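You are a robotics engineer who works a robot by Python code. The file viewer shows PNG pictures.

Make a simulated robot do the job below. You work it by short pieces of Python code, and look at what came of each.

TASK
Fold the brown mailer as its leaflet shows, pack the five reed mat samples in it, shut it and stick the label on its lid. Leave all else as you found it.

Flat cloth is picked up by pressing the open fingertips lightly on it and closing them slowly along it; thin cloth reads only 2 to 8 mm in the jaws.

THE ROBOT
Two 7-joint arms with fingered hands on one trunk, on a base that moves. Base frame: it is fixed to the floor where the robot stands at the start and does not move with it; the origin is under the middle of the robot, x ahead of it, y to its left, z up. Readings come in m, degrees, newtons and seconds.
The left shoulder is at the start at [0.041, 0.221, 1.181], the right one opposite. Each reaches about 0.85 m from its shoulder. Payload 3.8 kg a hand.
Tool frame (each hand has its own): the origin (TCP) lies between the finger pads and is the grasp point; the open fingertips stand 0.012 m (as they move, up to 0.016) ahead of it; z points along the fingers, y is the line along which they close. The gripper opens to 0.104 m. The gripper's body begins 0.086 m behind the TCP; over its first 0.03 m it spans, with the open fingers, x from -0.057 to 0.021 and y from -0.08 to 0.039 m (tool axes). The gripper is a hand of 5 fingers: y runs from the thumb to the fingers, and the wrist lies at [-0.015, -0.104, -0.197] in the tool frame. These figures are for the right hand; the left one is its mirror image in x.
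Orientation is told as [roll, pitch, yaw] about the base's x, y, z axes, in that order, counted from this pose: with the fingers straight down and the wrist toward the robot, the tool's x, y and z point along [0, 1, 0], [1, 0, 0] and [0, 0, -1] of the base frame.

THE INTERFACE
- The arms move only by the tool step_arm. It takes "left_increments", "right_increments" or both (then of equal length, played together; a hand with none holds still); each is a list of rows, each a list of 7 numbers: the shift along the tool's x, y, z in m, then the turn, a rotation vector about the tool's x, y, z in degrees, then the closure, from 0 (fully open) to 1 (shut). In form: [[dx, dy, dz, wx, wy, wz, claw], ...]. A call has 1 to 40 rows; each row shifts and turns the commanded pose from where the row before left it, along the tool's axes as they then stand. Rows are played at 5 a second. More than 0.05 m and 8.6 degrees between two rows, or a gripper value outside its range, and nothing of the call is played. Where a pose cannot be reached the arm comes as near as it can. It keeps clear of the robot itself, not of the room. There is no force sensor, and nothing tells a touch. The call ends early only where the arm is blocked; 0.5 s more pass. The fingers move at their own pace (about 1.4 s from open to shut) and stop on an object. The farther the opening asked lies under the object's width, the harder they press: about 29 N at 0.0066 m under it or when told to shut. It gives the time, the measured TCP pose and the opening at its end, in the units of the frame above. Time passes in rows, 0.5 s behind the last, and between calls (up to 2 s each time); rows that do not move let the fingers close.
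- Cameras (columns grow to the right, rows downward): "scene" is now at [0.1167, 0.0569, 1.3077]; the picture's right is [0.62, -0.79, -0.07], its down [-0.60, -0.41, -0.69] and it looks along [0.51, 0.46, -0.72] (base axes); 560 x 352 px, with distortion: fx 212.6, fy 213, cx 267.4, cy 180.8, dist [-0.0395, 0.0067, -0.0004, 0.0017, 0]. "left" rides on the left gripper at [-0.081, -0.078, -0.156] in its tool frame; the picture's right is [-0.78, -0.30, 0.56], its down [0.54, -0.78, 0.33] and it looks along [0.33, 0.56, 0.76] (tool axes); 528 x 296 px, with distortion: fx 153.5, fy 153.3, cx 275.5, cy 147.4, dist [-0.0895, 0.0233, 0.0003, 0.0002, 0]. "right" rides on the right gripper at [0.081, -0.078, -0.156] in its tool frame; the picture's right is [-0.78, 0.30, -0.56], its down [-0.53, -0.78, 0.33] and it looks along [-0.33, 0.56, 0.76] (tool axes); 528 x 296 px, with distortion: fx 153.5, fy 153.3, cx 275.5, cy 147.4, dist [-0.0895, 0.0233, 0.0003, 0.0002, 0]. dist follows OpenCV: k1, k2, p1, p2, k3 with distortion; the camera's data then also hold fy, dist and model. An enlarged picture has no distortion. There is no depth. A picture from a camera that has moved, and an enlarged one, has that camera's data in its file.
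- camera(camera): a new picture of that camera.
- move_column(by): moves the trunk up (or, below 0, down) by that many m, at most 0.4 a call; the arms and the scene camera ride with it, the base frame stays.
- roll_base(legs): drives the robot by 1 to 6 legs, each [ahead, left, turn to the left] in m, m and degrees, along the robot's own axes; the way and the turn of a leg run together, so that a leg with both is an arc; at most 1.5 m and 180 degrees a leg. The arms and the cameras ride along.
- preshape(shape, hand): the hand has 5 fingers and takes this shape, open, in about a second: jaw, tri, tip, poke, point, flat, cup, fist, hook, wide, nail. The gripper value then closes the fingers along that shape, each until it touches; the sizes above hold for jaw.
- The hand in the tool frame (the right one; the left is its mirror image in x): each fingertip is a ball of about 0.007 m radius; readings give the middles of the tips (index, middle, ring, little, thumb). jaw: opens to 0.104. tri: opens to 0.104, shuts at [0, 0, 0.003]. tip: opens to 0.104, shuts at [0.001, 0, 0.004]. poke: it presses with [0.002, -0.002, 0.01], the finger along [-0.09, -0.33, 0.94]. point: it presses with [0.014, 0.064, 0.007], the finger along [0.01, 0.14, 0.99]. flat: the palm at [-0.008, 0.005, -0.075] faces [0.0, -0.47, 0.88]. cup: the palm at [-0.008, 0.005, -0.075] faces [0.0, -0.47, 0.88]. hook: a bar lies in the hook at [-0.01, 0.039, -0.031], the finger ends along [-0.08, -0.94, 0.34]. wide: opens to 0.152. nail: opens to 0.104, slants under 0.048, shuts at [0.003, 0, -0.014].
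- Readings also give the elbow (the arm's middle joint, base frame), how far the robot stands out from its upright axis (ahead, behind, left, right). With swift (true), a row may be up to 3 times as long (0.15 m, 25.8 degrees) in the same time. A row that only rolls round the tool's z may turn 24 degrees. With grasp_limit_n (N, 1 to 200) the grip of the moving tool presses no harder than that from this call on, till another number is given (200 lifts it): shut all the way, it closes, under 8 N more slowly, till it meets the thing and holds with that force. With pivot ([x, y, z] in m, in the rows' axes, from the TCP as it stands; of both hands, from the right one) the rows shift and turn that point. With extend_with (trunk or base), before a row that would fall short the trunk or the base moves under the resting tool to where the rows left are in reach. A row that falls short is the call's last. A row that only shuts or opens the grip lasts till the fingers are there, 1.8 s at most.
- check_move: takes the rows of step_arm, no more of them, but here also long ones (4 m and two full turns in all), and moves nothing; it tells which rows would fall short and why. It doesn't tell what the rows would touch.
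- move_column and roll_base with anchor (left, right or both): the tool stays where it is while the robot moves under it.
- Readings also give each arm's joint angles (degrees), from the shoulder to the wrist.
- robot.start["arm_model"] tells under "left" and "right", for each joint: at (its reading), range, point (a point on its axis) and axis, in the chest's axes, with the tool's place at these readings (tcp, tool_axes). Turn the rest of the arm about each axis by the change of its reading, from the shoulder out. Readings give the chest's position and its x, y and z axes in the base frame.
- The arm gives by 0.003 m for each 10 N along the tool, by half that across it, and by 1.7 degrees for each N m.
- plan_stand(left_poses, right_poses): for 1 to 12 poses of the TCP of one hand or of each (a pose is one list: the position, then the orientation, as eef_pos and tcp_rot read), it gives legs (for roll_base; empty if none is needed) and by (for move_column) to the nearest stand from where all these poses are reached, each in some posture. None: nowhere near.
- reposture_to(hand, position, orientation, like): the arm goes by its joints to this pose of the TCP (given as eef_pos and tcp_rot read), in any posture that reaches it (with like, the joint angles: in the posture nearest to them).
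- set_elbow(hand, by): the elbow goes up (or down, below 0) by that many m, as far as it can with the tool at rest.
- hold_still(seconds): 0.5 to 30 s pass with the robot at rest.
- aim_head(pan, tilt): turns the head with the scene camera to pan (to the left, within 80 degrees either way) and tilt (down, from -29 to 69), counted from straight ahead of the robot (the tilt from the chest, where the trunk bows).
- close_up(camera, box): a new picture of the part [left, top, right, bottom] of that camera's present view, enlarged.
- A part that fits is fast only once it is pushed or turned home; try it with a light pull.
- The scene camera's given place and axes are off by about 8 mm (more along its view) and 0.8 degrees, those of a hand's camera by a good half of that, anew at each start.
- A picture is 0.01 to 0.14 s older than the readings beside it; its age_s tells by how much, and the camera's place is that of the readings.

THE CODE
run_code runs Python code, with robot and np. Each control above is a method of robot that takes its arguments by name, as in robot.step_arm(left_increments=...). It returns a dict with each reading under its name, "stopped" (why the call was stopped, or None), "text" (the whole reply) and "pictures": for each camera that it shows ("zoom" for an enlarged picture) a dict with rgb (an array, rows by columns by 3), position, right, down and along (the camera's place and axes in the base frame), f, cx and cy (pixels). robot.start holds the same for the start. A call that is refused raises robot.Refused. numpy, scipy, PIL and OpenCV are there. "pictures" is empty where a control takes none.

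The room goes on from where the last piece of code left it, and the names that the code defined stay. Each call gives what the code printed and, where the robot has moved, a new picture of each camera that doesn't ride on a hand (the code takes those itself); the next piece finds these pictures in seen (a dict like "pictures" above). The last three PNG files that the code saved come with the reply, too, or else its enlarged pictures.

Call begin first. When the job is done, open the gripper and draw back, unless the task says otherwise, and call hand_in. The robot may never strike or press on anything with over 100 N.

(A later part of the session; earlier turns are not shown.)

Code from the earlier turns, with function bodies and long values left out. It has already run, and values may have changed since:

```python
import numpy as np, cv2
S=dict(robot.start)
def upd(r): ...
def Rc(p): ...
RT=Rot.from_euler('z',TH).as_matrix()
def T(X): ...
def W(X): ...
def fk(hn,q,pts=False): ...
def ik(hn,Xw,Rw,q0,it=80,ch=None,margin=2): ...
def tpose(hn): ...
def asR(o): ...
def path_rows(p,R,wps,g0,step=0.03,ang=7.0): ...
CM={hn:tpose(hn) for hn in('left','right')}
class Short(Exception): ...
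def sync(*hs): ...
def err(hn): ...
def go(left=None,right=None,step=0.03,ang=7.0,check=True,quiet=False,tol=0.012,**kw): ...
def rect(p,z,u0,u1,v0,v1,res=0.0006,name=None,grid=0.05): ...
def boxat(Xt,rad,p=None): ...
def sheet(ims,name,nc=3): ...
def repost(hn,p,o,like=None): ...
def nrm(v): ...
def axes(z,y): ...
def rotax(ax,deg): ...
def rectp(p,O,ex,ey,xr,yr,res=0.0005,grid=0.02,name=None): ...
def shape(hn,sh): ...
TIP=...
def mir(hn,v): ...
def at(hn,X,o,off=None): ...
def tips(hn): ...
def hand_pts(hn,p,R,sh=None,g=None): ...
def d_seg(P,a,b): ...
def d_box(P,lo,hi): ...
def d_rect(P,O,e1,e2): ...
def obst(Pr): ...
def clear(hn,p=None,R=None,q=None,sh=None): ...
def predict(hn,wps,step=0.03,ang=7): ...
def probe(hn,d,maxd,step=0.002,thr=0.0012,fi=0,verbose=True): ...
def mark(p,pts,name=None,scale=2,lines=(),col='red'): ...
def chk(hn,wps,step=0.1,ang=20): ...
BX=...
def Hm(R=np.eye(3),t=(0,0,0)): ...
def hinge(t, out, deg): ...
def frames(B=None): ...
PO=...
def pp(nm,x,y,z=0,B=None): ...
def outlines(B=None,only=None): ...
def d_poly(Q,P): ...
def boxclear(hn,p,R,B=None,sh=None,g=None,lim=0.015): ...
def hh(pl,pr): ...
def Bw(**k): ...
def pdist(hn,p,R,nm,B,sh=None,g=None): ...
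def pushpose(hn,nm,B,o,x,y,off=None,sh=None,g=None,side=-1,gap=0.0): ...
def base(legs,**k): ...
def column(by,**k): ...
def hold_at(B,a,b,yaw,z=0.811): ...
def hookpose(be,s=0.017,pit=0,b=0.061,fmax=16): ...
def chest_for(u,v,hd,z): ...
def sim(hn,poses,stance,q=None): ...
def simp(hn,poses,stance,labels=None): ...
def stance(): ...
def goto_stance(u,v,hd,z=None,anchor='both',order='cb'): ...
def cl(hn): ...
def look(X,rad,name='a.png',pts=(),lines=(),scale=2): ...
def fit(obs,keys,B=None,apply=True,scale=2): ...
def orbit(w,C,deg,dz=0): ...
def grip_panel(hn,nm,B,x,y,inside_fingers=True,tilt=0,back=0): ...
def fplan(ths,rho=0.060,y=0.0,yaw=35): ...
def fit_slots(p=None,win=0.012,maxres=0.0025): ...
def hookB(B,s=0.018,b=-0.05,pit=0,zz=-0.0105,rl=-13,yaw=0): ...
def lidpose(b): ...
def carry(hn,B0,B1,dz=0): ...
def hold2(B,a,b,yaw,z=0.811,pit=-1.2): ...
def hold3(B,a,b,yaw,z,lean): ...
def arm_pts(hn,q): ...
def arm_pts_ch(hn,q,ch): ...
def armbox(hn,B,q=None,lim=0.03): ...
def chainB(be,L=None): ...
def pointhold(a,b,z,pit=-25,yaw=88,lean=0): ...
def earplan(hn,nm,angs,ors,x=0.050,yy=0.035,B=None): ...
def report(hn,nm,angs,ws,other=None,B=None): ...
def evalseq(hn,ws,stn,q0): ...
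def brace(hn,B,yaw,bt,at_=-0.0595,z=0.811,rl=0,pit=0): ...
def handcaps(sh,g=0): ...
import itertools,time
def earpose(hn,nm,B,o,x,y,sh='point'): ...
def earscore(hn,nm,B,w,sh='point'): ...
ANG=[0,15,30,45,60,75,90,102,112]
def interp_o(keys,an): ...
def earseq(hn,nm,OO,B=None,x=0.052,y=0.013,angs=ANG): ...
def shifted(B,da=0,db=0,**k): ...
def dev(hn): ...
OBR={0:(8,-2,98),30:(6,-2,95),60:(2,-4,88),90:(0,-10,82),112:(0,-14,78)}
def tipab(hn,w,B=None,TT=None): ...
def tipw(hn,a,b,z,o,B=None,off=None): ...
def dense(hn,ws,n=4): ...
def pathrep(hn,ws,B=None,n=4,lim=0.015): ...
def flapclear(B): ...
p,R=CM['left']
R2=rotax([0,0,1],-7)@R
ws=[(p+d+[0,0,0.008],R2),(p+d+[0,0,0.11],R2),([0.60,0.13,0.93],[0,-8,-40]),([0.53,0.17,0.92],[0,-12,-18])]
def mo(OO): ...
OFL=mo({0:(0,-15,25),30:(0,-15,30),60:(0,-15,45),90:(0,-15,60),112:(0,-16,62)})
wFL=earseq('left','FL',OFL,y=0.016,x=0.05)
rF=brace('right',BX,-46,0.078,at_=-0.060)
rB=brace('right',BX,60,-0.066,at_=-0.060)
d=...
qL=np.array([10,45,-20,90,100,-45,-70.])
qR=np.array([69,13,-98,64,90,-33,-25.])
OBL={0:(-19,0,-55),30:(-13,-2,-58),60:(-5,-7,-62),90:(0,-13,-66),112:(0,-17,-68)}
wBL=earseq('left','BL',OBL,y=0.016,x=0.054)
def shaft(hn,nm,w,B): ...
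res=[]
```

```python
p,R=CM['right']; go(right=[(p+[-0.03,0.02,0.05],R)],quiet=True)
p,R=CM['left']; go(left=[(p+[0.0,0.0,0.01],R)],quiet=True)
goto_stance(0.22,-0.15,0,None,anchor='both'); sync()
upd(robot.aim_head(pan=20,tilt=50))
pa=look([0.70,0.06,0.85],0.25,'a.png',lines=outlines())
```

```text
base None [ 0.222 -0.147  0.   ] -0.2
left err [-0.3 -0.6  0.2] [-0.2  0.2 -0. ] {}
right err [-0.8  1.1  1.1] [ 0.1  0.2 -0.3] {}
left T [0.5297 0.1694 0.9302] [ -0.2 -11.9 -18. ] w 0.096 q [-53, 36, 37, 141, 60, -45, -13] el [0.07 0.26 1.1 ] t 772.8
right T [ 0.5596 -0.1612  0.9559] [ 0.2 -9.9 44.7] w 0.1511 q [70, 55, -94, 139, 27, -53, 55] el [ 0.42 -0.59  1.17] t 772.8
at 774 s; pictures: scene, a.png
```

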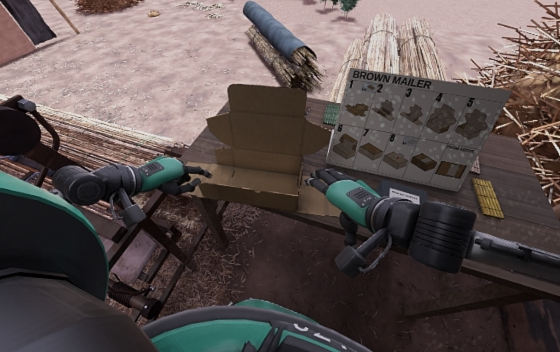

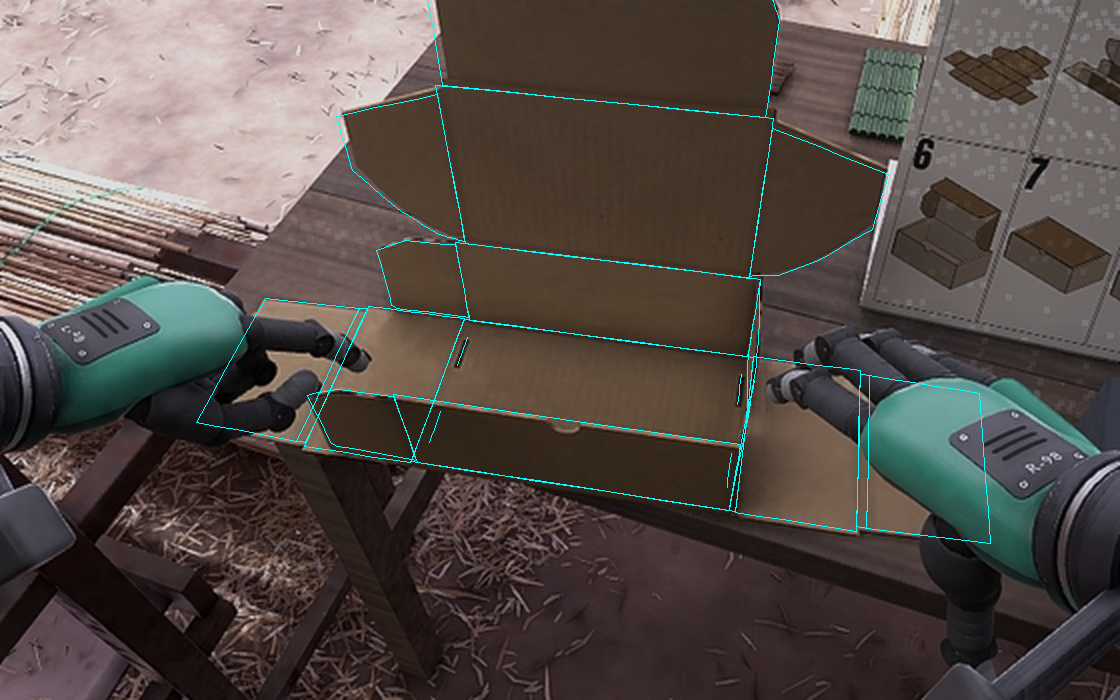

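```python
print(np.array(S['right_fingertips']))
w0=brace('right',BX,68,-0.076,at_=-0.053,z=0.915); w1=brace('right',BX,68,-0.076,at_=-0.053,z=0.822)
w2=brace('right',BX,60,-0.066,at_=-0.060,z=0.817); w3=brace('right',BX,60,-0.066,at_=-0.060,z=0.8045)
wm=(w0[0]+[-0.03,-0.02,0.03],w0[1])
pathrep('right',[wm,w0,w1,w2])
go(right=[wm,w0],quiet=True)
go(right=[w1,(*w2,None,3)],step=0.02); print(dev('right'))
go(right=[(*w3,None,4)]); print(dev('right'))
wa=earpose('left','FL',Bw(FL=-22),OFL[0],0.052,0.017); wb=(wa[0]+[-0.005,0,0.09],wa[1])
wFL=earseq('left','FL',OFL,y=0.016,x=0.05)
pathrep('left',[wb,wa]); predict('left',[wb,wa]+wFL)
```

```text
[[ 0.006   0.0831 -0.0139]
 [-0.0111  0.0842 -0.0122]
 [-0.0279  0.0838 -0.0171]
 [-0.0448  0.0771 -0.0371]
 [-0.0001 -0.0842 -0.0149]]
right {'F': (2, 4.0), 'L': (14, 2.5), 'B': (2, 4.0), 'table': (8, 4.0), 'base': (4, 4.0)} q [70, -3, -104, 59, 78, -31, -4] emax 0.0003
right T [0.6731 0.0428 0.8012] [ 0.2  0.  69.3] w 0.1511 q [65, -2, -96, 59, 71, -35, -6] el [ 0.5  -0.33  1.11] t 778.3
   err mm [ 0.3 -1.1 -0.6] deg [ 0.1  0.2 -0.2]
[[-0.6, 0.4, 0.0], [-0.4, 1.6, 1.0], [-0.5, 1.2, -0.2], [0.0, 1.4, -1.7], [-1.0, 0.3, 0.3]]
right T [0.6742 0.0435 0.7948] [-0.2 -0.8 69.4] w 0.1515 q [62, -2, -92, 57, 69, -36, -8] el [ 0.49 -0.33  1.1 ] t 779.6
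   err mm [ 1.4 -0.3  5.5] deg [ 0.7 -0.5 -0.1]
[[-0.6, 0.4, 0.0], [-0.5, 1.3, -1.0], [-0.5, 1.2, -0.2], [-0.4, 0.1, -0.5], [-1.5, 1.2, -0.1]]
left {} q [-52, 34, 23, 120, 72, -24, -39] emax 0.0000
left q [ -9.  49.   1.  88. 103. -55. -79.] emax 0.0002 elbow [0.23 0.29 1.06] {'roller': 0.098, 'post': 0.047, 'frame': 0.201, 'leaflet': 0.288, 'disp': 0.422, 'table': 0.012}
at 780 s; pictures: scene
```

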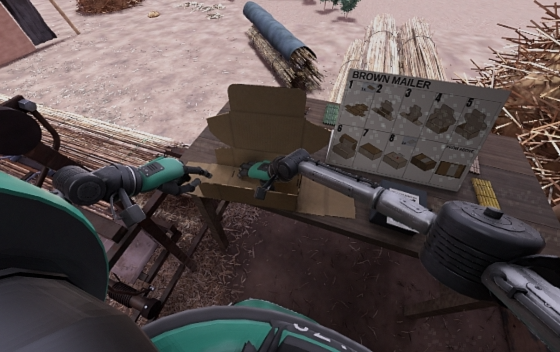

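```python
go(left=[wb,wa],step=0.02); print(cl('left'))
go(left=[(*w,None,4) for w in wFL[:4]]); print(cl('left'))
print(np.array(S['left_fingertips'][0]),dev('right'))
look([0.66,0.12,0.84],0.17,'a.png',lines=outlines(Bw(FL=45)))
```

```text
left T [0.5116 0.2094 0.8067] [ -0.2 -14.7 -15.7] w 0.096 q [-46, 21, 27, 120, 70, -37, -48] el [0.06 0.19 1.06] t 782.3
   err mm [-0.6  0.7  1.4] deg [-0.1  0.3 -0.3]
{'table': 0.056}
left T [0.5766 0.2286 0.8066] [  0.3 -15.  -28.1] w 0.0 q [-31, 33, 23, 106, 82, -45, -58] el [0.13 0.24 1.04] t 786.0
   err mm [0.2 1.2 1.6] deg [ 0.3 -0.1 -0. ]
{'post': 0.072, 'table': 0.014}
[-0.0136  0.0637 -0.0007] [[-0.8, 0.8, -0.6], [-0.4, 0.1, -0.1], [-0.5, 1.2, -0.2], [-0.8, 1.7, -2.9], [-1.1, 0.9, -0.7]]
at 786 s; pictures: scene, a.png
```

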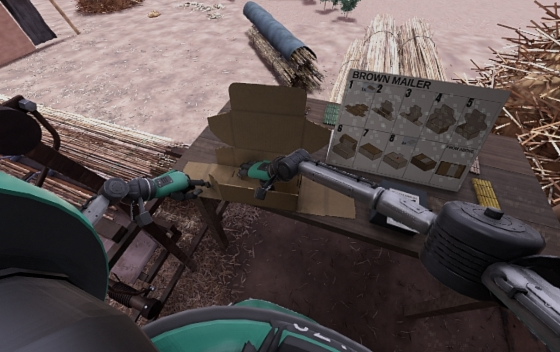

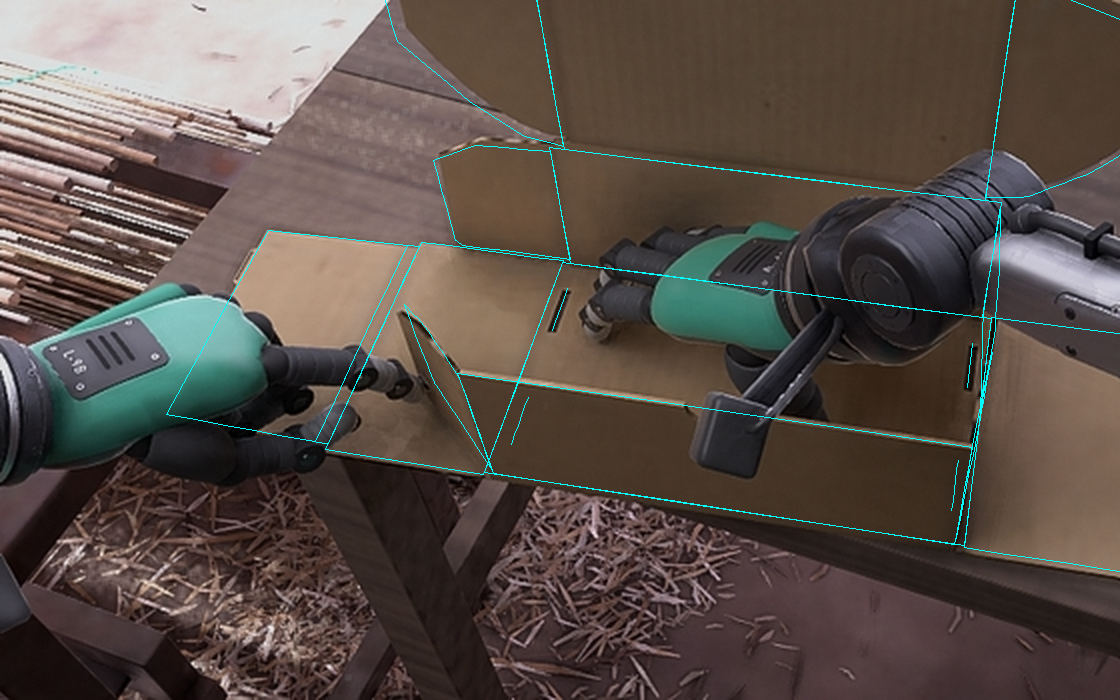

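```python
print([round(hh(w,tpose('right')),3) for w in wFL[4:]])
go(left=[(*w,None,4) for w in wFL[4:]]); print(cl('left')); t0=S['time_s']
print(np.array(S['left_fingertips'][0]),dev('right'))
look([0.66,0.12,0.84],0.14,'a.png',lines=outlines(Bw(FL=110)))
```

```text
[0.068, 0.055, 0.042, 0.035, 0.03]
left T [0.6271 0.1975 0.8045] [ -0.2 -16.  -52.3] w 0.0 q [-9, 40, 9, 88, 93, -63, -77] el [0.23 0.26 1.03] t 790.4
   err mm [-0.6  1.7  0.2] deg [-0.1  0.2  0.1]
{'post': 0.059, 'table': 0.013}
[-0.0136  0.0637 -0.0007] [[-0.8, 0.8, -0.6], [-0.4, 0.1, -0.1], [-0.5, 1.2, -0.2], [-0.8, 1.7, -2.9], [-1.1, 0.9, -0.7]]
at 790 s; pictures: scene, a.png
```

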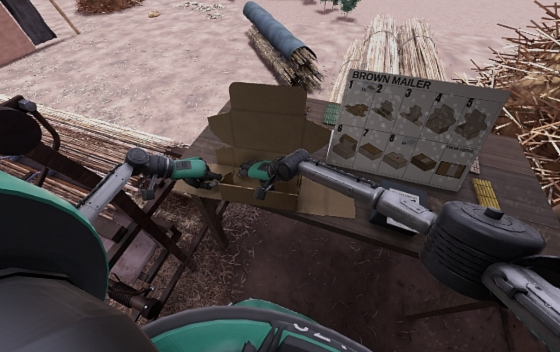

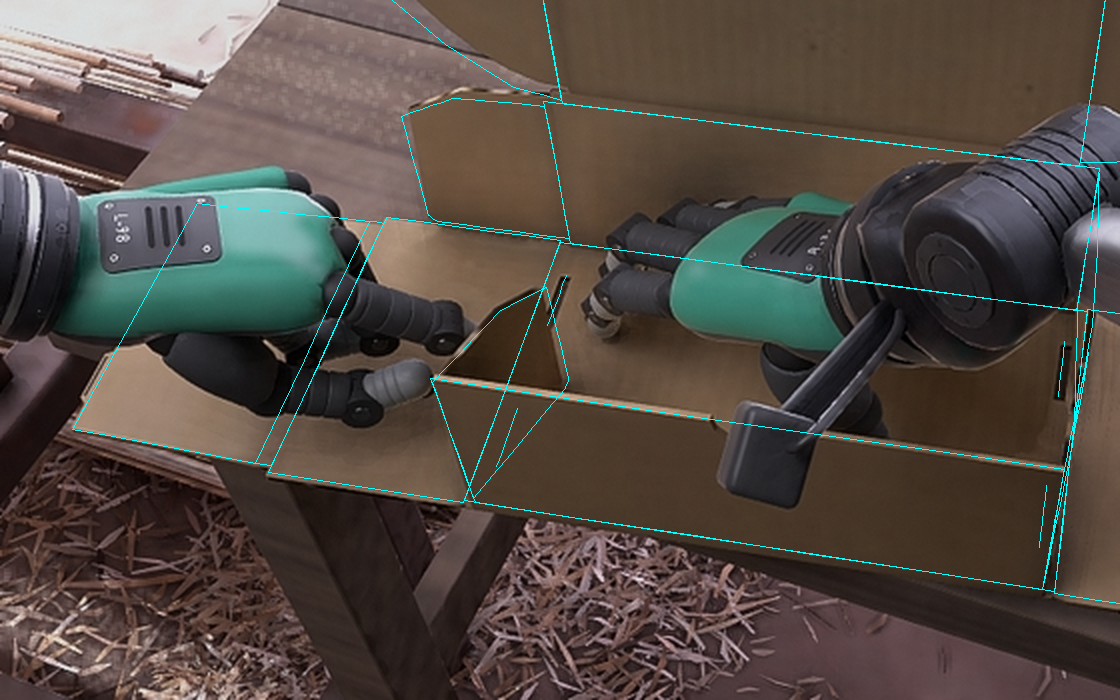

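```python
w=earpose('left','FL',Bw(FL=114),OFL[112],0.05,0.016); go(left=[(*w,None,2)],quiet=True)
upd(robot.hold_still(seconds=14))
BX['FL']=85; BX['B']=85
ws=[tipw('left',-0.015,0.15,0.02,(0,-12,-60)),tipw('left',0.02,0.195,0.03,(-10,-4,-56)),tipw('left',0.10,0.197,0.03,OBL[0]),tipw('left',0.097,0.168,0.017,OBL[0])]
pathrep('left',ws)
go(left=ws[:2],step=0.02); print(cl('left'))
pathrep('left',ws[2:])
look([0.68,0.15,0.84],0.2,'a.png',lines=outlines())
```

```text
left {'base': (10, 0.25), 'FL': (-9, 0.25), 'SL': (10, 0.25), 'table': (13, 4.0), 'hh': (32, 0.25), 'post': (13, 1.5), 'roller': (48, 2.0), 'BL': (8, 4.0)} q [58, 34, -14, 11, 73, -83, -82] emax 0.0122
left T [0.6455 0.2923 0.8302] [-10.2  -4.  -46.4] w 0.0961 q [10, 50, 2, 69, 91, -76, -68] el [0.29 0.29 1.06] t 807.0
   err mm [0.8 1.9 1.9] deg [-0.1  0.1  0.1]
{'roller': 0.046, 'post': 0.021, 'table': 0.028}
left {'post': (29, 0.25), 'table': (13, 2.0), 'BL': (8, 2.0)} q [58, 34, -14, 11, 73, -83, -82] emax 0.0122
at 807 s; pictures: scene, a.png
```

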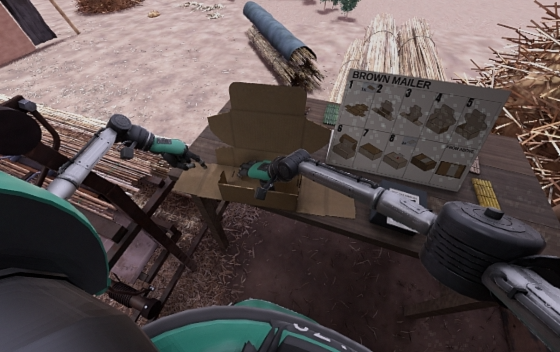

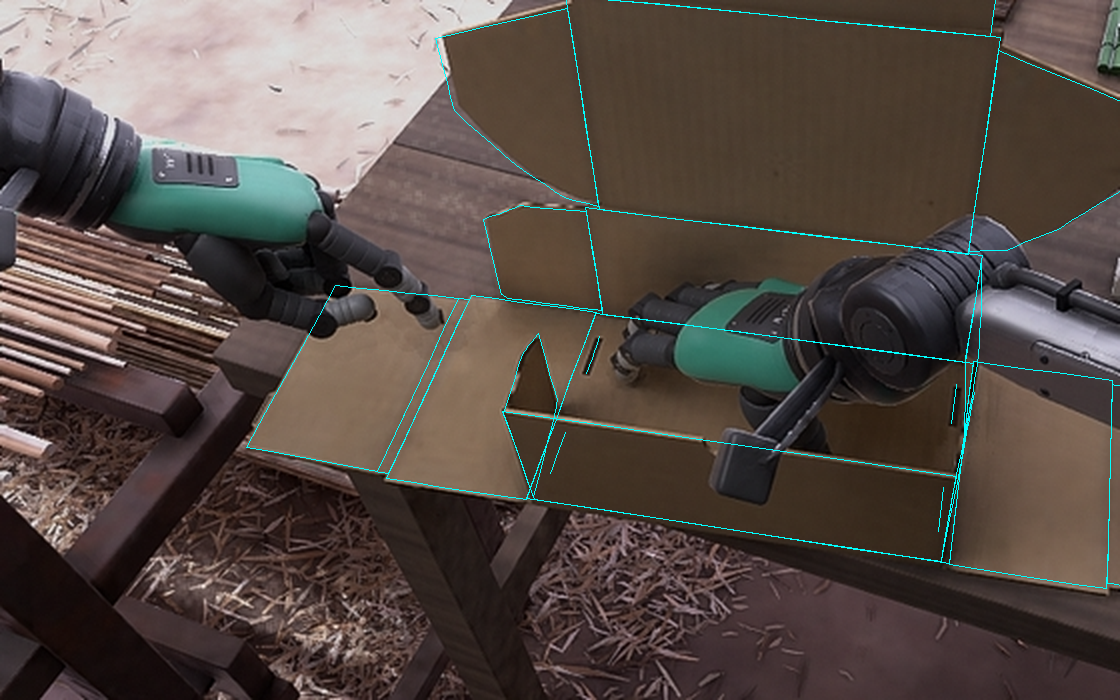

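```python
for o in((-19,0,-55),(-19,-4,-50),(-22,-4,-46),(-20,-8,-52)):
    ws=[tipw('left',0.088,0.192,0.024,o),tipw('left',0.088,0.169,0.017,o)]
    print(o); pathrep('left',ws); print('   ',chk('left',ws)[:200], shaft('left','BL',earpose('left','BL',BX,o,0.055,0.016),BX))
```

```text
(-19, 0, -55)
left {'post': (29, 0.25), 'table': (13, 2.0), 'BL': (6, 0.75)} q [62, 34, -19, 4, 77, -82, -85] emax 0.0032
    every row is in reach -0.1
(-19, -4, -50)
left {'post': (25, 0.25), 'table': (13, 2.0), 'BL': (6, 0.75)} q [37, 40, -11, 38, 85, -80, -70] emax 0.0001
    every row is in reach -1.6
(-22, -4, -46)
left {'post': (24, 0.25), 'table': (12, 2.0), 'BL': (6, 0.75)} q [35, 40, -9, 39, 87, -79, -65] emax 0.0003
    every row is in reach -1.3
(-20, -8, -52)
left {'post': (23, 0.25), 'table': (13, 2.0), 'BL': (6, 0.75)} q [57, 35, -15, 4, 83, -82, -90] emax 0.0031
    every row is in reach -0.9
at 807 s; pictures: scene
```

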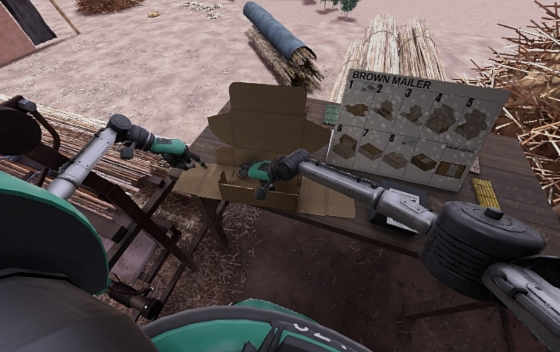

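```python
OBL[0]=(-20,-3,-51); OBL[30]=(-13,-3,-56)
ws=[tipw('left',0.088,0.192,0.024,OBL[0]),tipw('left',0.088,0.167,0.017,OBL[0])]
wBL=earseq('left','BL',OBL,y=0.016,x=0.052)
pathrep('left',ws+wBL,n=2)
go(left=[(*ws[0],None,5),(*ws[1],None,4)]); print(cl('left'))
go(left=[(*w,None,4) for w in wBL[:4]]); print(cl('left'))
print(np.array(S['left_fingertips'][0]),dev('right'))
look([0.70,0.14,0.84],0.15,'a.png',lines=outlines(Bw(BL=45)))
```

```text
left {'BL': (-8, 3.5), 'post': (31, 0.5), 'table': (11, 3.0), 'SL': (8, 3.5), 'hh': (4, 11.0), 'base': (12, 11.0), 'FL': (6, 11.0)} q [8, 41, 0, 73, 96, -69, -85] emax 0.0003
left T [0.711  0.2709 0.8154] [-20.2  -2.9 -41.6] w 0.0961 q [41, 39, -11, 34, 83, -82, -71] el [0.41 0.25 1.08] t 809.2
   err mm [-0.5  0.4  1.3] deg [-0.1  0.2 -0.1]
{'post': 0.068, 'table': 0.014}
left T [0.6746 0.2603 0.8171] [ -9.4  -4.8 -49.3] w 0.0961 q [18, 46, -5, 64, 88, -75, -70] el [0.33 0.28 1.06] t 812.7
   err mm [-0.3  2.   1.2] deg [-0.1  0.4  0.2]
{'roller': 0.078, 'post': 0.056, 'table': 0.015}
[-0.0144  0.0618 -0.0003] [[-0.8, 0.8, -0.6], [-0.5, 0.8, 0.1], [-0.5, 1.2, -0.2], [-0.8, 1.7, -2.9], [-0.7, -0.2, -2.0]]
at 813 s; pictures: scene, a.png
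```

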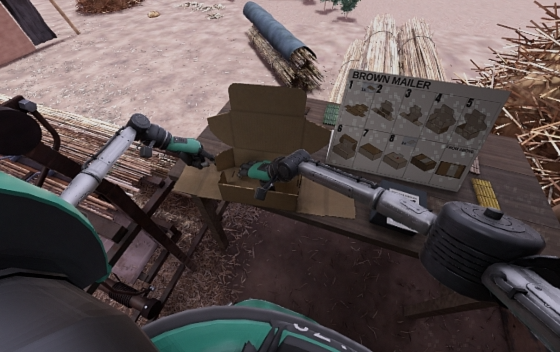

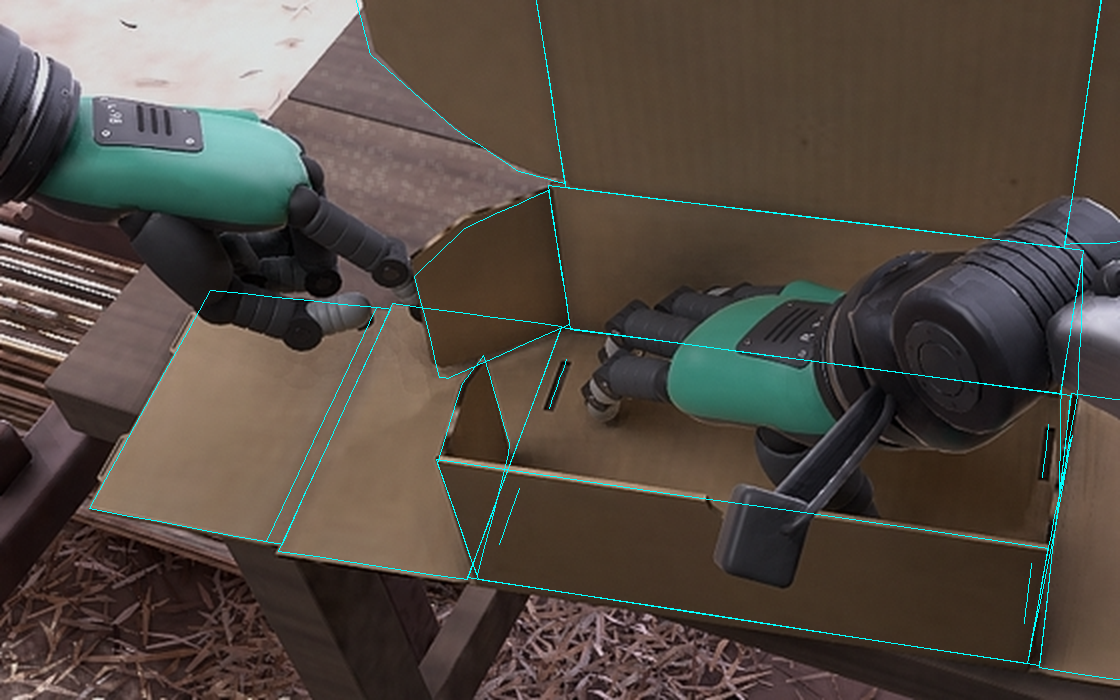

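```python
OBL[90]=(0,-13,-70);OBL[112]=(0,-17,-73)
wBL=earseq('left','BL',OBL,y=0.016,x=0.049,angs=[60,75,90,102,113])
pathrep('left',wBL,n=1)
go(left=[(*w,None,4) for w in wBL]); print(cl('left'))
print(np.array(S['left_fingertips'][0]),dev('right'))
look([0.70,0.12,0.84],0.13,'a.png',lines=outlines(Bw(BL=110)))
```

```text
left {'SL': (11, 1.0), 'table': (15, 1.0), 'hh': (4, 5.0), 'base': (12, 4.0), 'BL': (1, 5.0), 'FL': (10, 5.0)} q [14, 40, -2, 66, 95, -75, -90] emax 0.0000
left T [0.6807 0.2073 0.8083] [ -0.3 -16.9 -63.4] w 0.0961 q [14, 40, -2, 66, 95, -76, -90] el [0.32 0.26 1.04] t 817.2
   err mm [0.3 1.4 1.6] deg [-0.   0.3  0. ]
{'post': 0.074, 'table': 0.018}
[-0.0126  0.0634  0.0003] [[-0.8, 0.8, -0.6], [-0.5, 0.8, 0.1], [-0.5, 1.2, -0.2], [-1.5, 1.5, -1.9], [-0.7, -0.2, -2.0]]
at 817 s; pictures: scene, a.png
```

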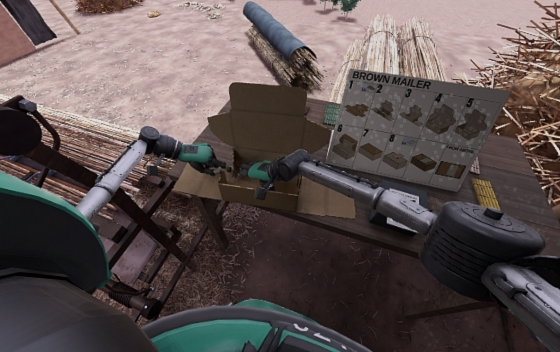

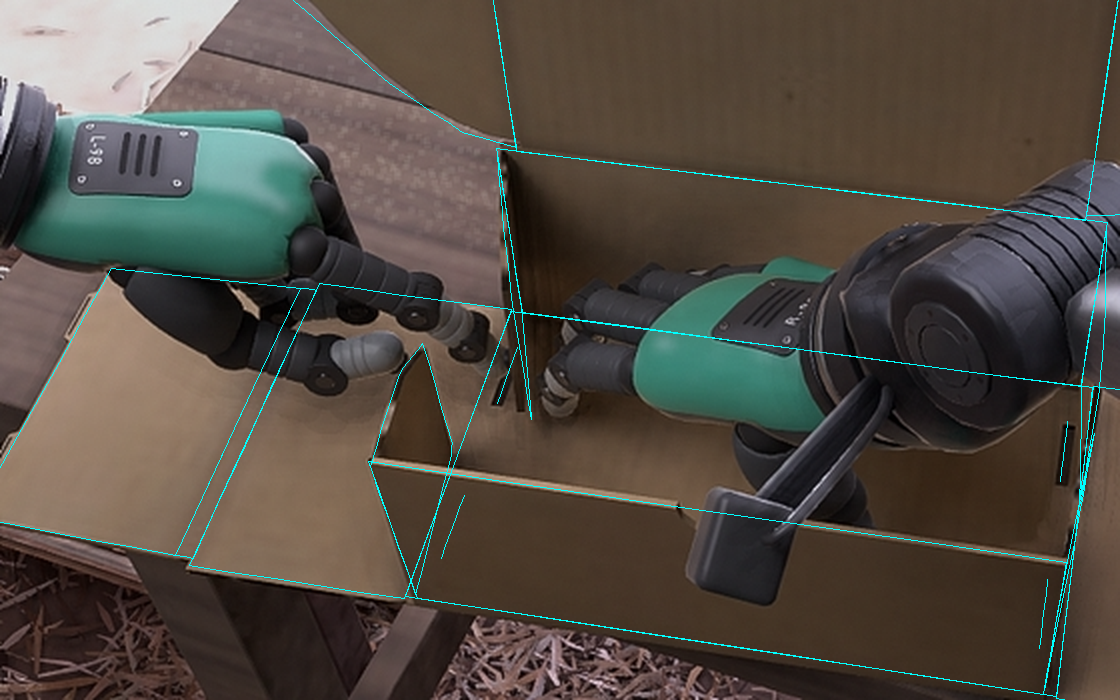

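```python
upd(robot.hold_still(seconds=16)); BX['BL']=85
ws=[tipw('left',0.02,0.145,0.02,(0,-17,-68)),tipw('left',-0.02,0.155,0.05,(0,-20,-50)),tipw('left',-0.11,0.165,0.04,(0,-35,-25))]
pathrep('left',ws)
def sidepose(hn,nm,B,an,x,a,o,gap=0.0):
    sg=1 if nm[1]=='L' else -1; C={**B,nm:an}
    return at(hn,pp(nm,x,-sg*a,-0.010-gap,C),[o[0],o[1],o[2]+B['yaw']],TIP['point'])
OSL={0:(0,-68,-12),20:(0,-62,-15),45:(0,-50,-28),70:(0,-40,-42),90:(0,-33,-50)}
ASL={0:-0.056,12:-0.054,25:-0.042,90:-0.03}
SANG=[0,12,25,40,55,70,80,90]
wSL=[sidepose('left','SL',BX,an,0.066,np.interp(an,list(ASL),list(ASL.values())),interp_o(OSL,an)) for an in SANG]
q=np.array(S['left_joint angles'],float)
for an,w in zip(SANG,wSL):
    q,e=ik('left',W(w[0]),RT@w[1],q); print(an,(w[0]+w[1]@mir('left',TIP['point'])).round(3),q.round(0).astype(int).tolist(),round(e,3),boxclear('left',*w,Bw(SL=an),lim=0.01),shaft('left','SL',w,Bw(SL=an)),{k:float(v) for k,v in clear('left',*w,q)[2].items() if v<0.06})
```

```text
left {'base': (12, 0.25), 'BL': (-8, 0.25), 'SL': (12, 0.25), 'table': (16, 0.25), 'hh': (15, 0.25), 'post': (16, 1.5)} q [-41, 5, 33, 110, 107, -43, -94] emax 0.0002
0 [0.605 0.212 0.794] [-7, -1, 42, 55, 138, -74, -144] 0.0 {'SL': (0, (-12, 60, -7)), 'SL2': (6, (-12, 57, -16))} 3.7 {'table': 0.014}
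12 [0.607 0.213 0.808] [-12, -2, 41, 65, 135, -67, -138] 0.0 {'SL': (-1, (-12, 57, -16)), 'SL2': (5, (-12, 57, -16))} 1.9 {'table': 0.013}
25 [0.619 0.213 0.823] [-16, 0, 37, 75, 131, -60, -129] 0.0 {'SL': (-1, (-12, 54, -24)), 'SL2': (1, (-12, 54, -24)), 'SL3': (6, (-12, 51, -32))} -1.5 {'table': 0.016}
40 [0.623 0.206 0.839] [-21, 7, 33, 83, 125, -55, -117] 0.0 {'SL': (1, (-12, 63, 1)), 'SL2': (2, (-12, 54, -24)), 'SL3': (3, (-12, 51, -32))} 0.6 {'table': 0.031}
55 [0.628 0.196 0.852] [-24, 16, 29, 89, 121, -53, -106] 0.0 {'SL': (1, (-12, 63, 1)), 'SL2': (5, (-12, 57, -16)), 'SL3': (7, (-12, 54, -24))} 4.7 {'table': 0.044}
70 [0.633 0.182 0.863] [-24, 25, 25, 91, 117, -54, -97] 0.0 {'SL': (1, (-12, 63, 1)), 'SL2': (8, (-12, 60, -8))} 9.9 {'post': 0.059, 'table': 0.049}
80 [0.636 0.172 0.867] [-24, 30, 23, 93, 114, -54, -92] 0.0 {'SL': (1, (-12, 63, 1)), 'SL2': (9, (-12, 60, -7))} 13.1 {'post': 0.054, 'table': 0.054}
90 [0.64  0.161 0.87 ] [-23, 34, 21, 94, 112, -55, -88] 0.0 {'FL': (2, (-12, 63, 1)), 'SL': (1, (-12, 63, 1)), 'SL2': (10, (-12, 60, -8))} 16.1 {'post': 0.053, 'table': 0.059}
at 833 s; pictures: scene
```

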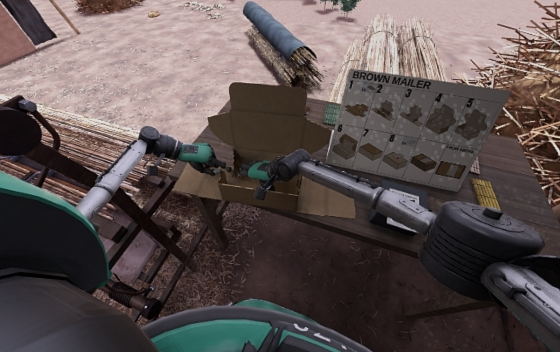

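```python
def pathdet(hn,ws,n=3,B=None):
    q=np.array(S[hn+'_joint angles'],float)
    for i,w in enumerate(dense(hn,ws,n)):
        q,e=ik(hn,W(w[0]),RT@w[1],q); P=fk(hn,q,True)[2]
        print(round((i+1)/n,2),q.round(0).astype(int).tolist(),'e%.3f'%e,'el',T(P[3]).round(2),'wr',T(P[5]).round(2),{k:round(v*1000) for k,v in obst(hand_pts(hn,*w)).items() if v<0.06},{k:round(v*1000) for k,v in obst(arm_pts(hn,q)).items() if v<0.06},{k:v[0] for k,v in boxclear(hn,*w,B,lim=0.008).items()})
ws=[tipw('left',0.02,0.137,0.022,(0,-12,-58)),tipw('left',-0.02,0.145,0.035,(0,-14,-35)),tipw('left',-0.10,0.16,0.035,(0,-30,-15))]
pathdet('left',ws)
```

```text
0.33 [9, 41, 1, 72, 94, -71, -84] e0.000 el [0.3  0.26 1.04] wr [0.61 0.35 0.97] {'table': 17} {} {'BL': -8}
0.67 [4, 43, 3, 77, 93, -66, -78] e0.000 el [0.28 0.27 1.04] wr [0.59 0.35 0.98] {'table': 17} {'post': 52} {'BL': -2}
1.0 [-1, 44, 6, 82, 91, -62, -73] e0.000 el [0.26 0.28 1.04] wr [0.57 0.35 0.99] {'table': 18} {'post': 44} {}
1.33 [-12, 44, 11, 92, 89, -55, -64] e0.000 el [0.22 0.28 1.04] wr [0.54 0.33 0.99] {'table': 22} {'post': 51} {}
1.67 [-22, 42, 16, 101, 84, -47, -55] e0.000 el [0.18 0.27 1.05] wr [0.5  0.32 0.99] {'table': 27} {} {}
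2.0 [-30, 39, 19, 108, 77, -41, -45] e0.000 el [0.15 0.26 1.05] wr [0.47 0.3  0.99] {'table': 31} {} {}
2.33 [-39, 31, 22, 114, 76, -33, -48] e0.000 el [0.1  0.23 1.05] wr [0.42 0.28 0.97] {'table': 31} {} {}
2.67 [-45, 22, 23, 117, 82, -24, -58] e0.000 el [0.06 0.19 1.05] wr [0.37 0.26 0.95] {'table': 43} {} {}
3.0 [-49, 11, 24, 118, 99, -20, -79] e0.000 el [0.04 0.14 1.05] wr [0.33 0.23 0.93] {} {} {}
at 833 s; pictures: none, as the robot has not moved
```

```python
go(left=[(*ws[0],None,4),ws[1],ws[2]],step=0.02); print(cl('left'))
look([0.68,0.06,0.84],0.19,'a.png',lines=outlines(only=['base','F','B','FL','BL','FR','BR','SL']))
```

```text
left T [0.5122 0.2013 0.809 ] [  0.1 -30.   -5.5] w 0.0959 q [-48, 9, 25, 118, 96, -23, -79] el [0.04 0.13 1.05] t 836.4
   err mm [0.1 1.3 0.6] deg [ 0.1 -0.   0.1]
{'table': 0.065}
at 836 s; pictures: scene, a.png
```

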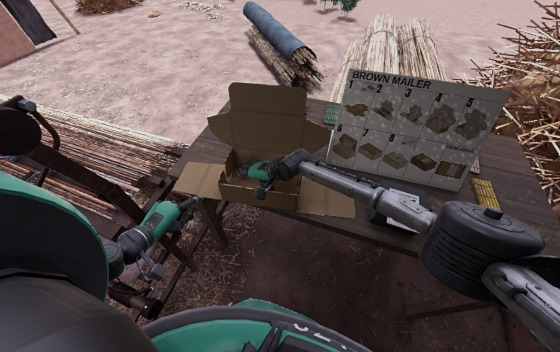

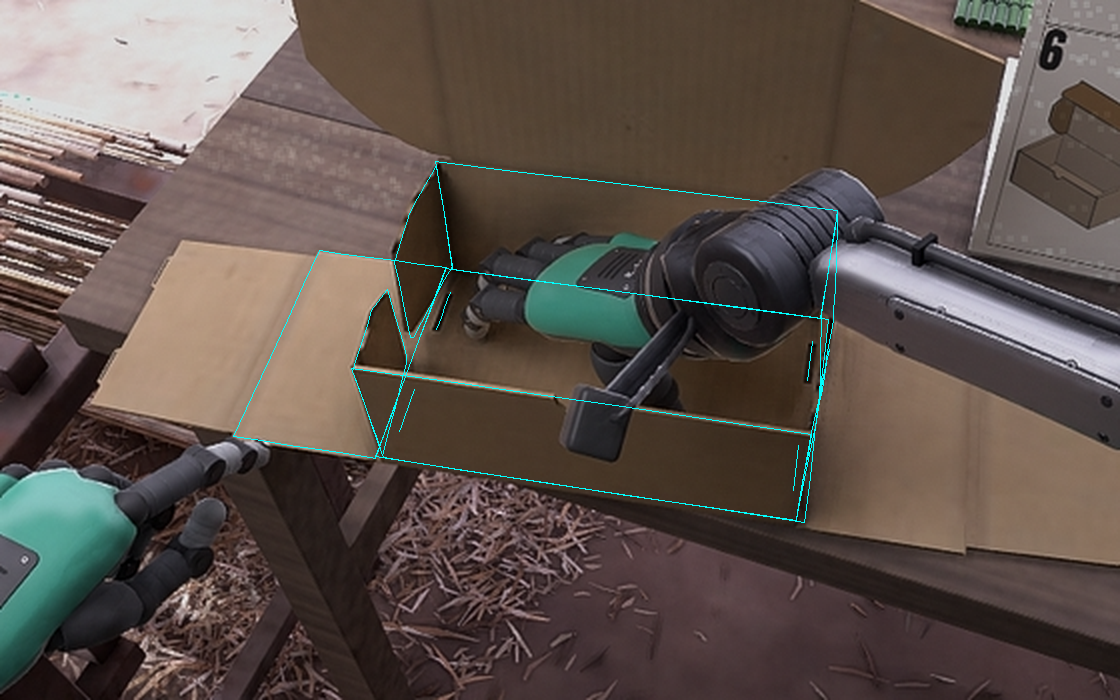

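```python
OSL={0:(0,-68,-14),25:(0,-64,-22),45:(0,-52,-32),70:(0,-40,-42),90:(0,-30,-48)}
ASL={0:-0.056,12:-0.054,25:-0.044,90:-0.03}
wSL=[sidepose('left','SL',BX,an,0.062,np.interp(an,list(ASL),list(ASL.values())),interp_o(OSL,an)) for an in SANG]
ws=[tipw('left',-0.10,0.18,-0.018,OSL[0]),tipw('left',-0.056,0.18,-0.018,OSL[0])]
pathdet('left',ws,n=2); print([shaft('left','SL',w,Bw(SL=an)) for an,w in zip(SANG,wSL)])
go(left=ws,step=0.02)
go(left=[(*w,None,4) for w in wSL[:4]]); print(np.array(S['left_fingertips'][0]),dev('right'),cl('left'))
look([0.68,0.13,0.85],0.19,'a.png',lines=outlines(Bw(SL=40)))
```

```text
0.5 [-30, -7, 36, 94, 124, -50, -122] e0.000 el [0.1  0.05 0.99] wr [0.31 0.24 0.82] {'table': 54} {} {}
1.0 [-11, -1, 43, 55, 138, -79, -144] e0.000 el [0.19 0.08 0.96] wr [0.32 0.25 0.71] {'table': 57} {} {}
1.5 [-8, 0, 42, 53, 138, -77, -144] e0.000 el [0.21 0.09 0.96] wr [0.34 0.25 0.7 ] {'table': 35} {} {}
2.0 [-5, 1, 42, 50, 137, -76, -145] e0.000 el [0.22 0.1  0.96] wr [0.36 0.26 0.7 ] {'table': 13} {} {'SL': 7}
[np.float64(3.5), np.float64(2.3), np.float64(1.1), np.float64(2.6), np.float64(5.7), np.float64(9.8), np.float64(12.4), np.float64(15.0)]
left T [0.5824 0.2236 0.7295] [ -0.3 -68.   -4.2] w 0.0959 q [-7, 3, 38, 50, 142, -75, -146] el [0.22 0.1  0.96] t 838.6
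   err mm [0.1 0.  1.5] deg [-0.1  0.   0. ]
left T [0.5917 0.2296 0.7852] [  0.1 -54.8 -20. ] w 0.0 q [-20, 13, 29, 77, 132, -59, -121] el [0.16 0.15 0.98] t 842.4
   err mm [-0.2  1.4  0. ] deg [0.1 0.2 0.1]
[-0.0142  0.0637  0.    ] [[-0.8, 0.8, -0.6], [0.2, 0.8, -0.3], [-0.5, 1.2, -0.2], [-0.7, 0.5, 0.6], [-1.2, -0.3, -1.1]] {'post': 0.073, 'table': 0.028}
at 842 s; pictures: scene, a.png
```

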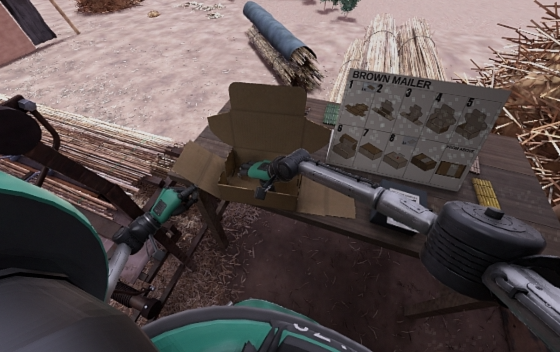

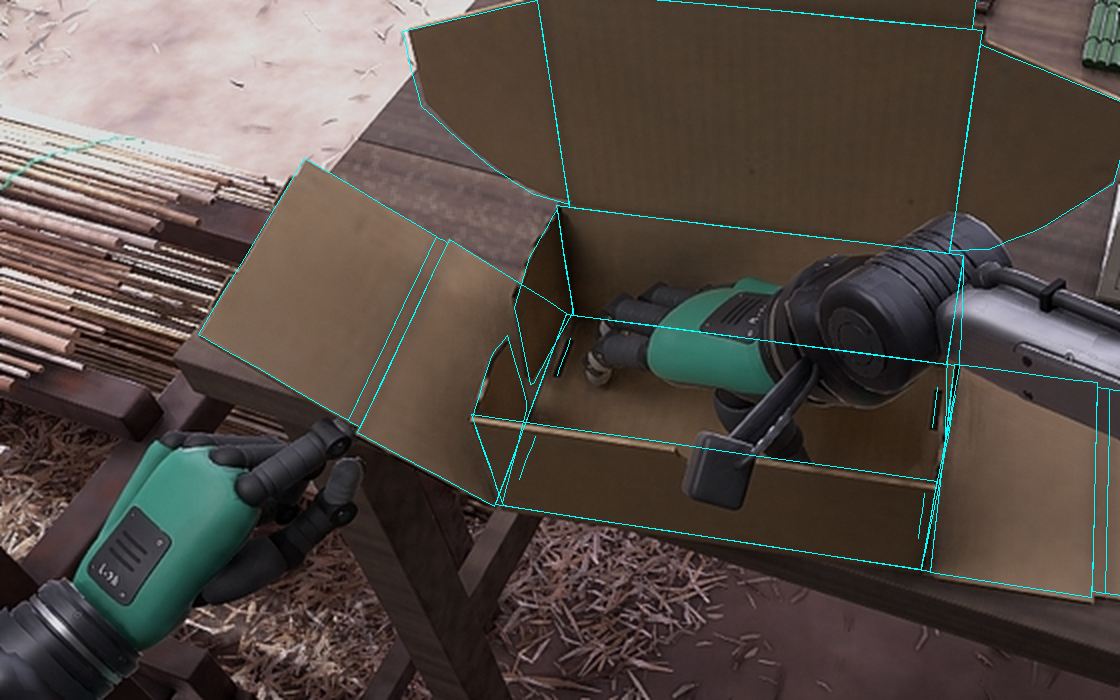

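```python
w=sidepose('left','SL',BX,92,0.062,-0.03,OSL[90])
go(left=[(*w_,None,4) for w_ in wSL[4:]]+[(*w,None,2)]); print(np.array(S['left_fingertips'][0]),dev('right'),cl('left'))
look([0.68,0.11,0.88],0.17,'a.png',lines=outlines(Bw(SL=90,FL=88,BL=88)))
```

```text
left T [0.6059 0.2048 0.8354] [ -0.  -30.2 -38.4] w 0.0 q [-28, 40, 18, 98, 115, -46, -86] el [0.16 0.26 1.05] t 846.5
   err mm [ 0.3  0.8 -0.3] deg [-0.1 -0.2  0.1]
[-0.0142  0.0637  0.    ] [[-0.8, 0.8, -0.6], [-0.3, 0.7, -0.3], [-0.5, 1.2, -0.2], [0.2, 1.1, -2.1], [-1.8, -1.1, -0.2]] {'post': 0.061, 'table': 0.058}
at 847 s; pictures: scene, a.png
```

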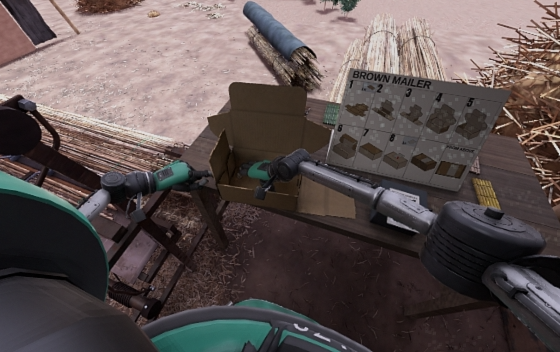

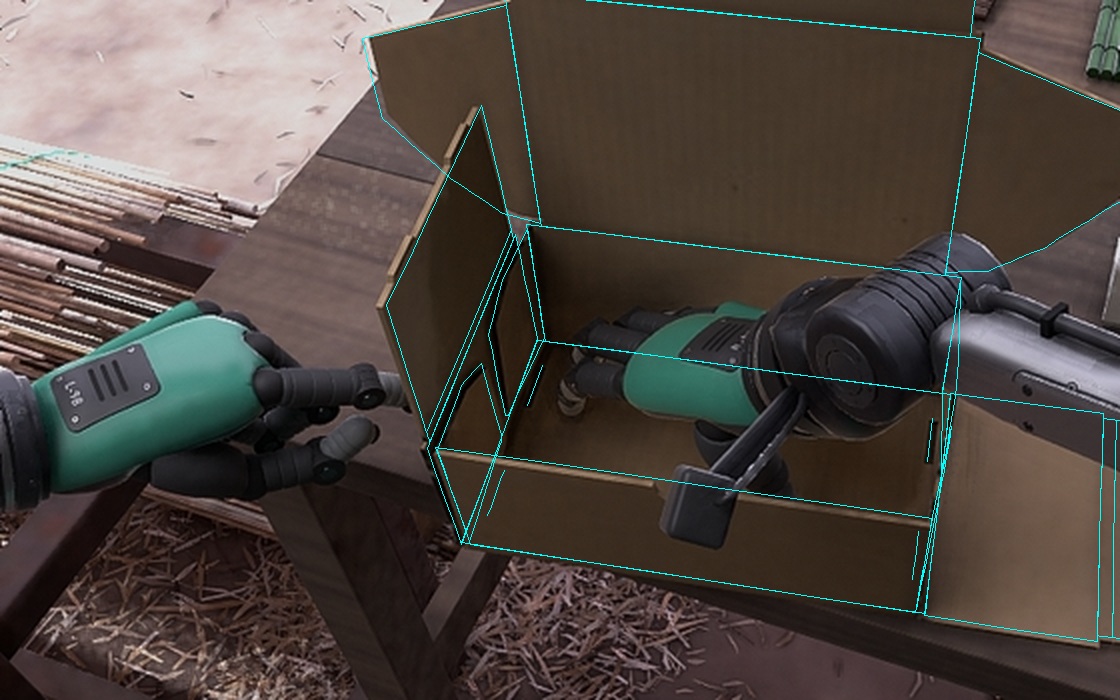

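```python
upd(robot.hold_still(seconds=25))
ws=[sidepose('left','SL',BX,70,0.062,-0.04,(0,-32,-36)),sidepose('left','SL',BX,55,0.062,-0.075,(0,-32,-22)),tipw('left',-0.12,0.15,0.06,(0,-25,-15))]
pathrep('left',ws,Bw(SL=66))
go(left=[(*w,None,4) for w in ws]); BX['SL']=66
look([0.68,0.11,0.88],0.2,'a.png',lines=outlines())
```

```text
left {'FL': (5, 0.25), 'SL': (-9, 0.75), 'SL2': (-8, 0.5), 'SL3': (-9, 0.25), 'table': (49, 1.25)} q [-61, 21, 23, 129, 73, -12, -45] emax 0.0001
left T [0.4915 0.1884 0.8406] [  0.  -25.   -5.5] w 0.0 q [-58, 14, 25, 130, 75, -19, -51] el [0.01 0.15 1.08] t 874.9
   err mm [-0.1  1.3  2.3] deg [-0. -0.  0.]
at 875 s; pictures: scene, a.png
```

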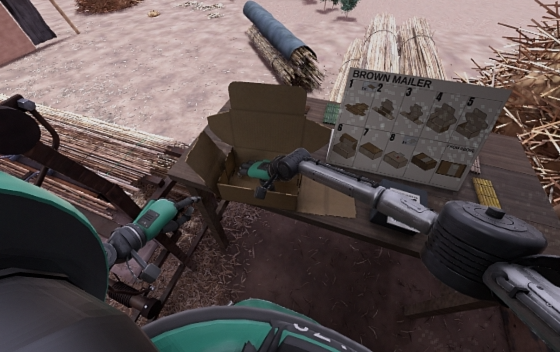

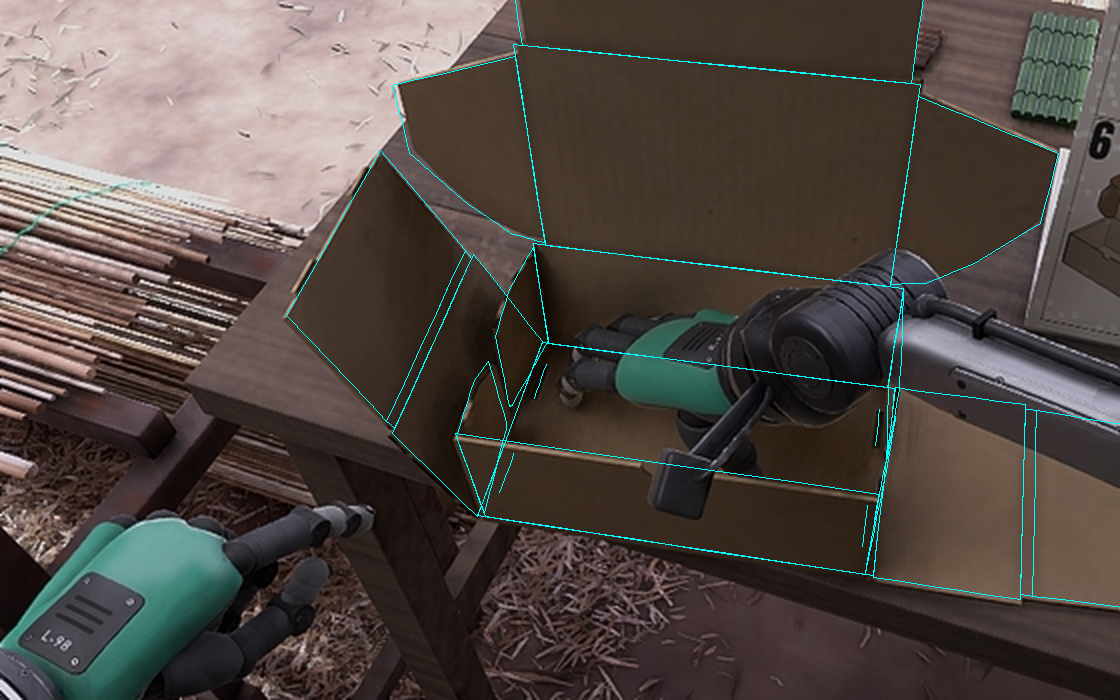

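```python
p,R=CM['right']; go(right=[(p+[0,0,0.0105],R,None,3)],quiet=True)
B1=Bw(u=0.695,v=0.040,yaw=-15.5)
for y in(5,0,-5,-10,-15): print(flapclear(Bw(yaw=y,u=0.693)))
w=carry('right',BX,B1); pathrep('right',[w],B1,n=1)
go(right=[(*w,None,14)])
BX.update(u=0.695,v=0.040,yaw=-14)
upd(robot.aim_head(pan=14,tilt=50))
look([0.69,0.02,0.86],0.26,'a.png',lines=outlines())
```

```text
{'post': 0.233, 'leaflet': 0.048, 'disp': 0.031}
{'post': 0.234, 'leaflet': 0.062, 'disp': 0.036}
{'post': 0.237, 'leaflet': 0.073, 'disp': 0.031}
{'post': 0.242, 'leaflet': 0.084, 'disp': 0.029}
{'post': 0.251, 'leaflet': 0.094, 'disp': 0.029}
right {'base': (2, 1.0), 'F': (2, 1.0), 'B': (4, 1.0), 'table': (6, 1.0)} q [61, -4, -93, 62, 39, -44, 39] emax 0.0001
right T [0.6806 0.05   0.8001] [ 0.1 -0.1 44.3] w 0.1521 q [60, -4, -92, 62, 38, -44, 38] el [ 0.49 -0.32  1.09] t 879.3
   err mm [ 0.1 -1.   0.3] deg [ 0.1 -0.  -0.2]
at 880 s; pictures: scene, a.png
```

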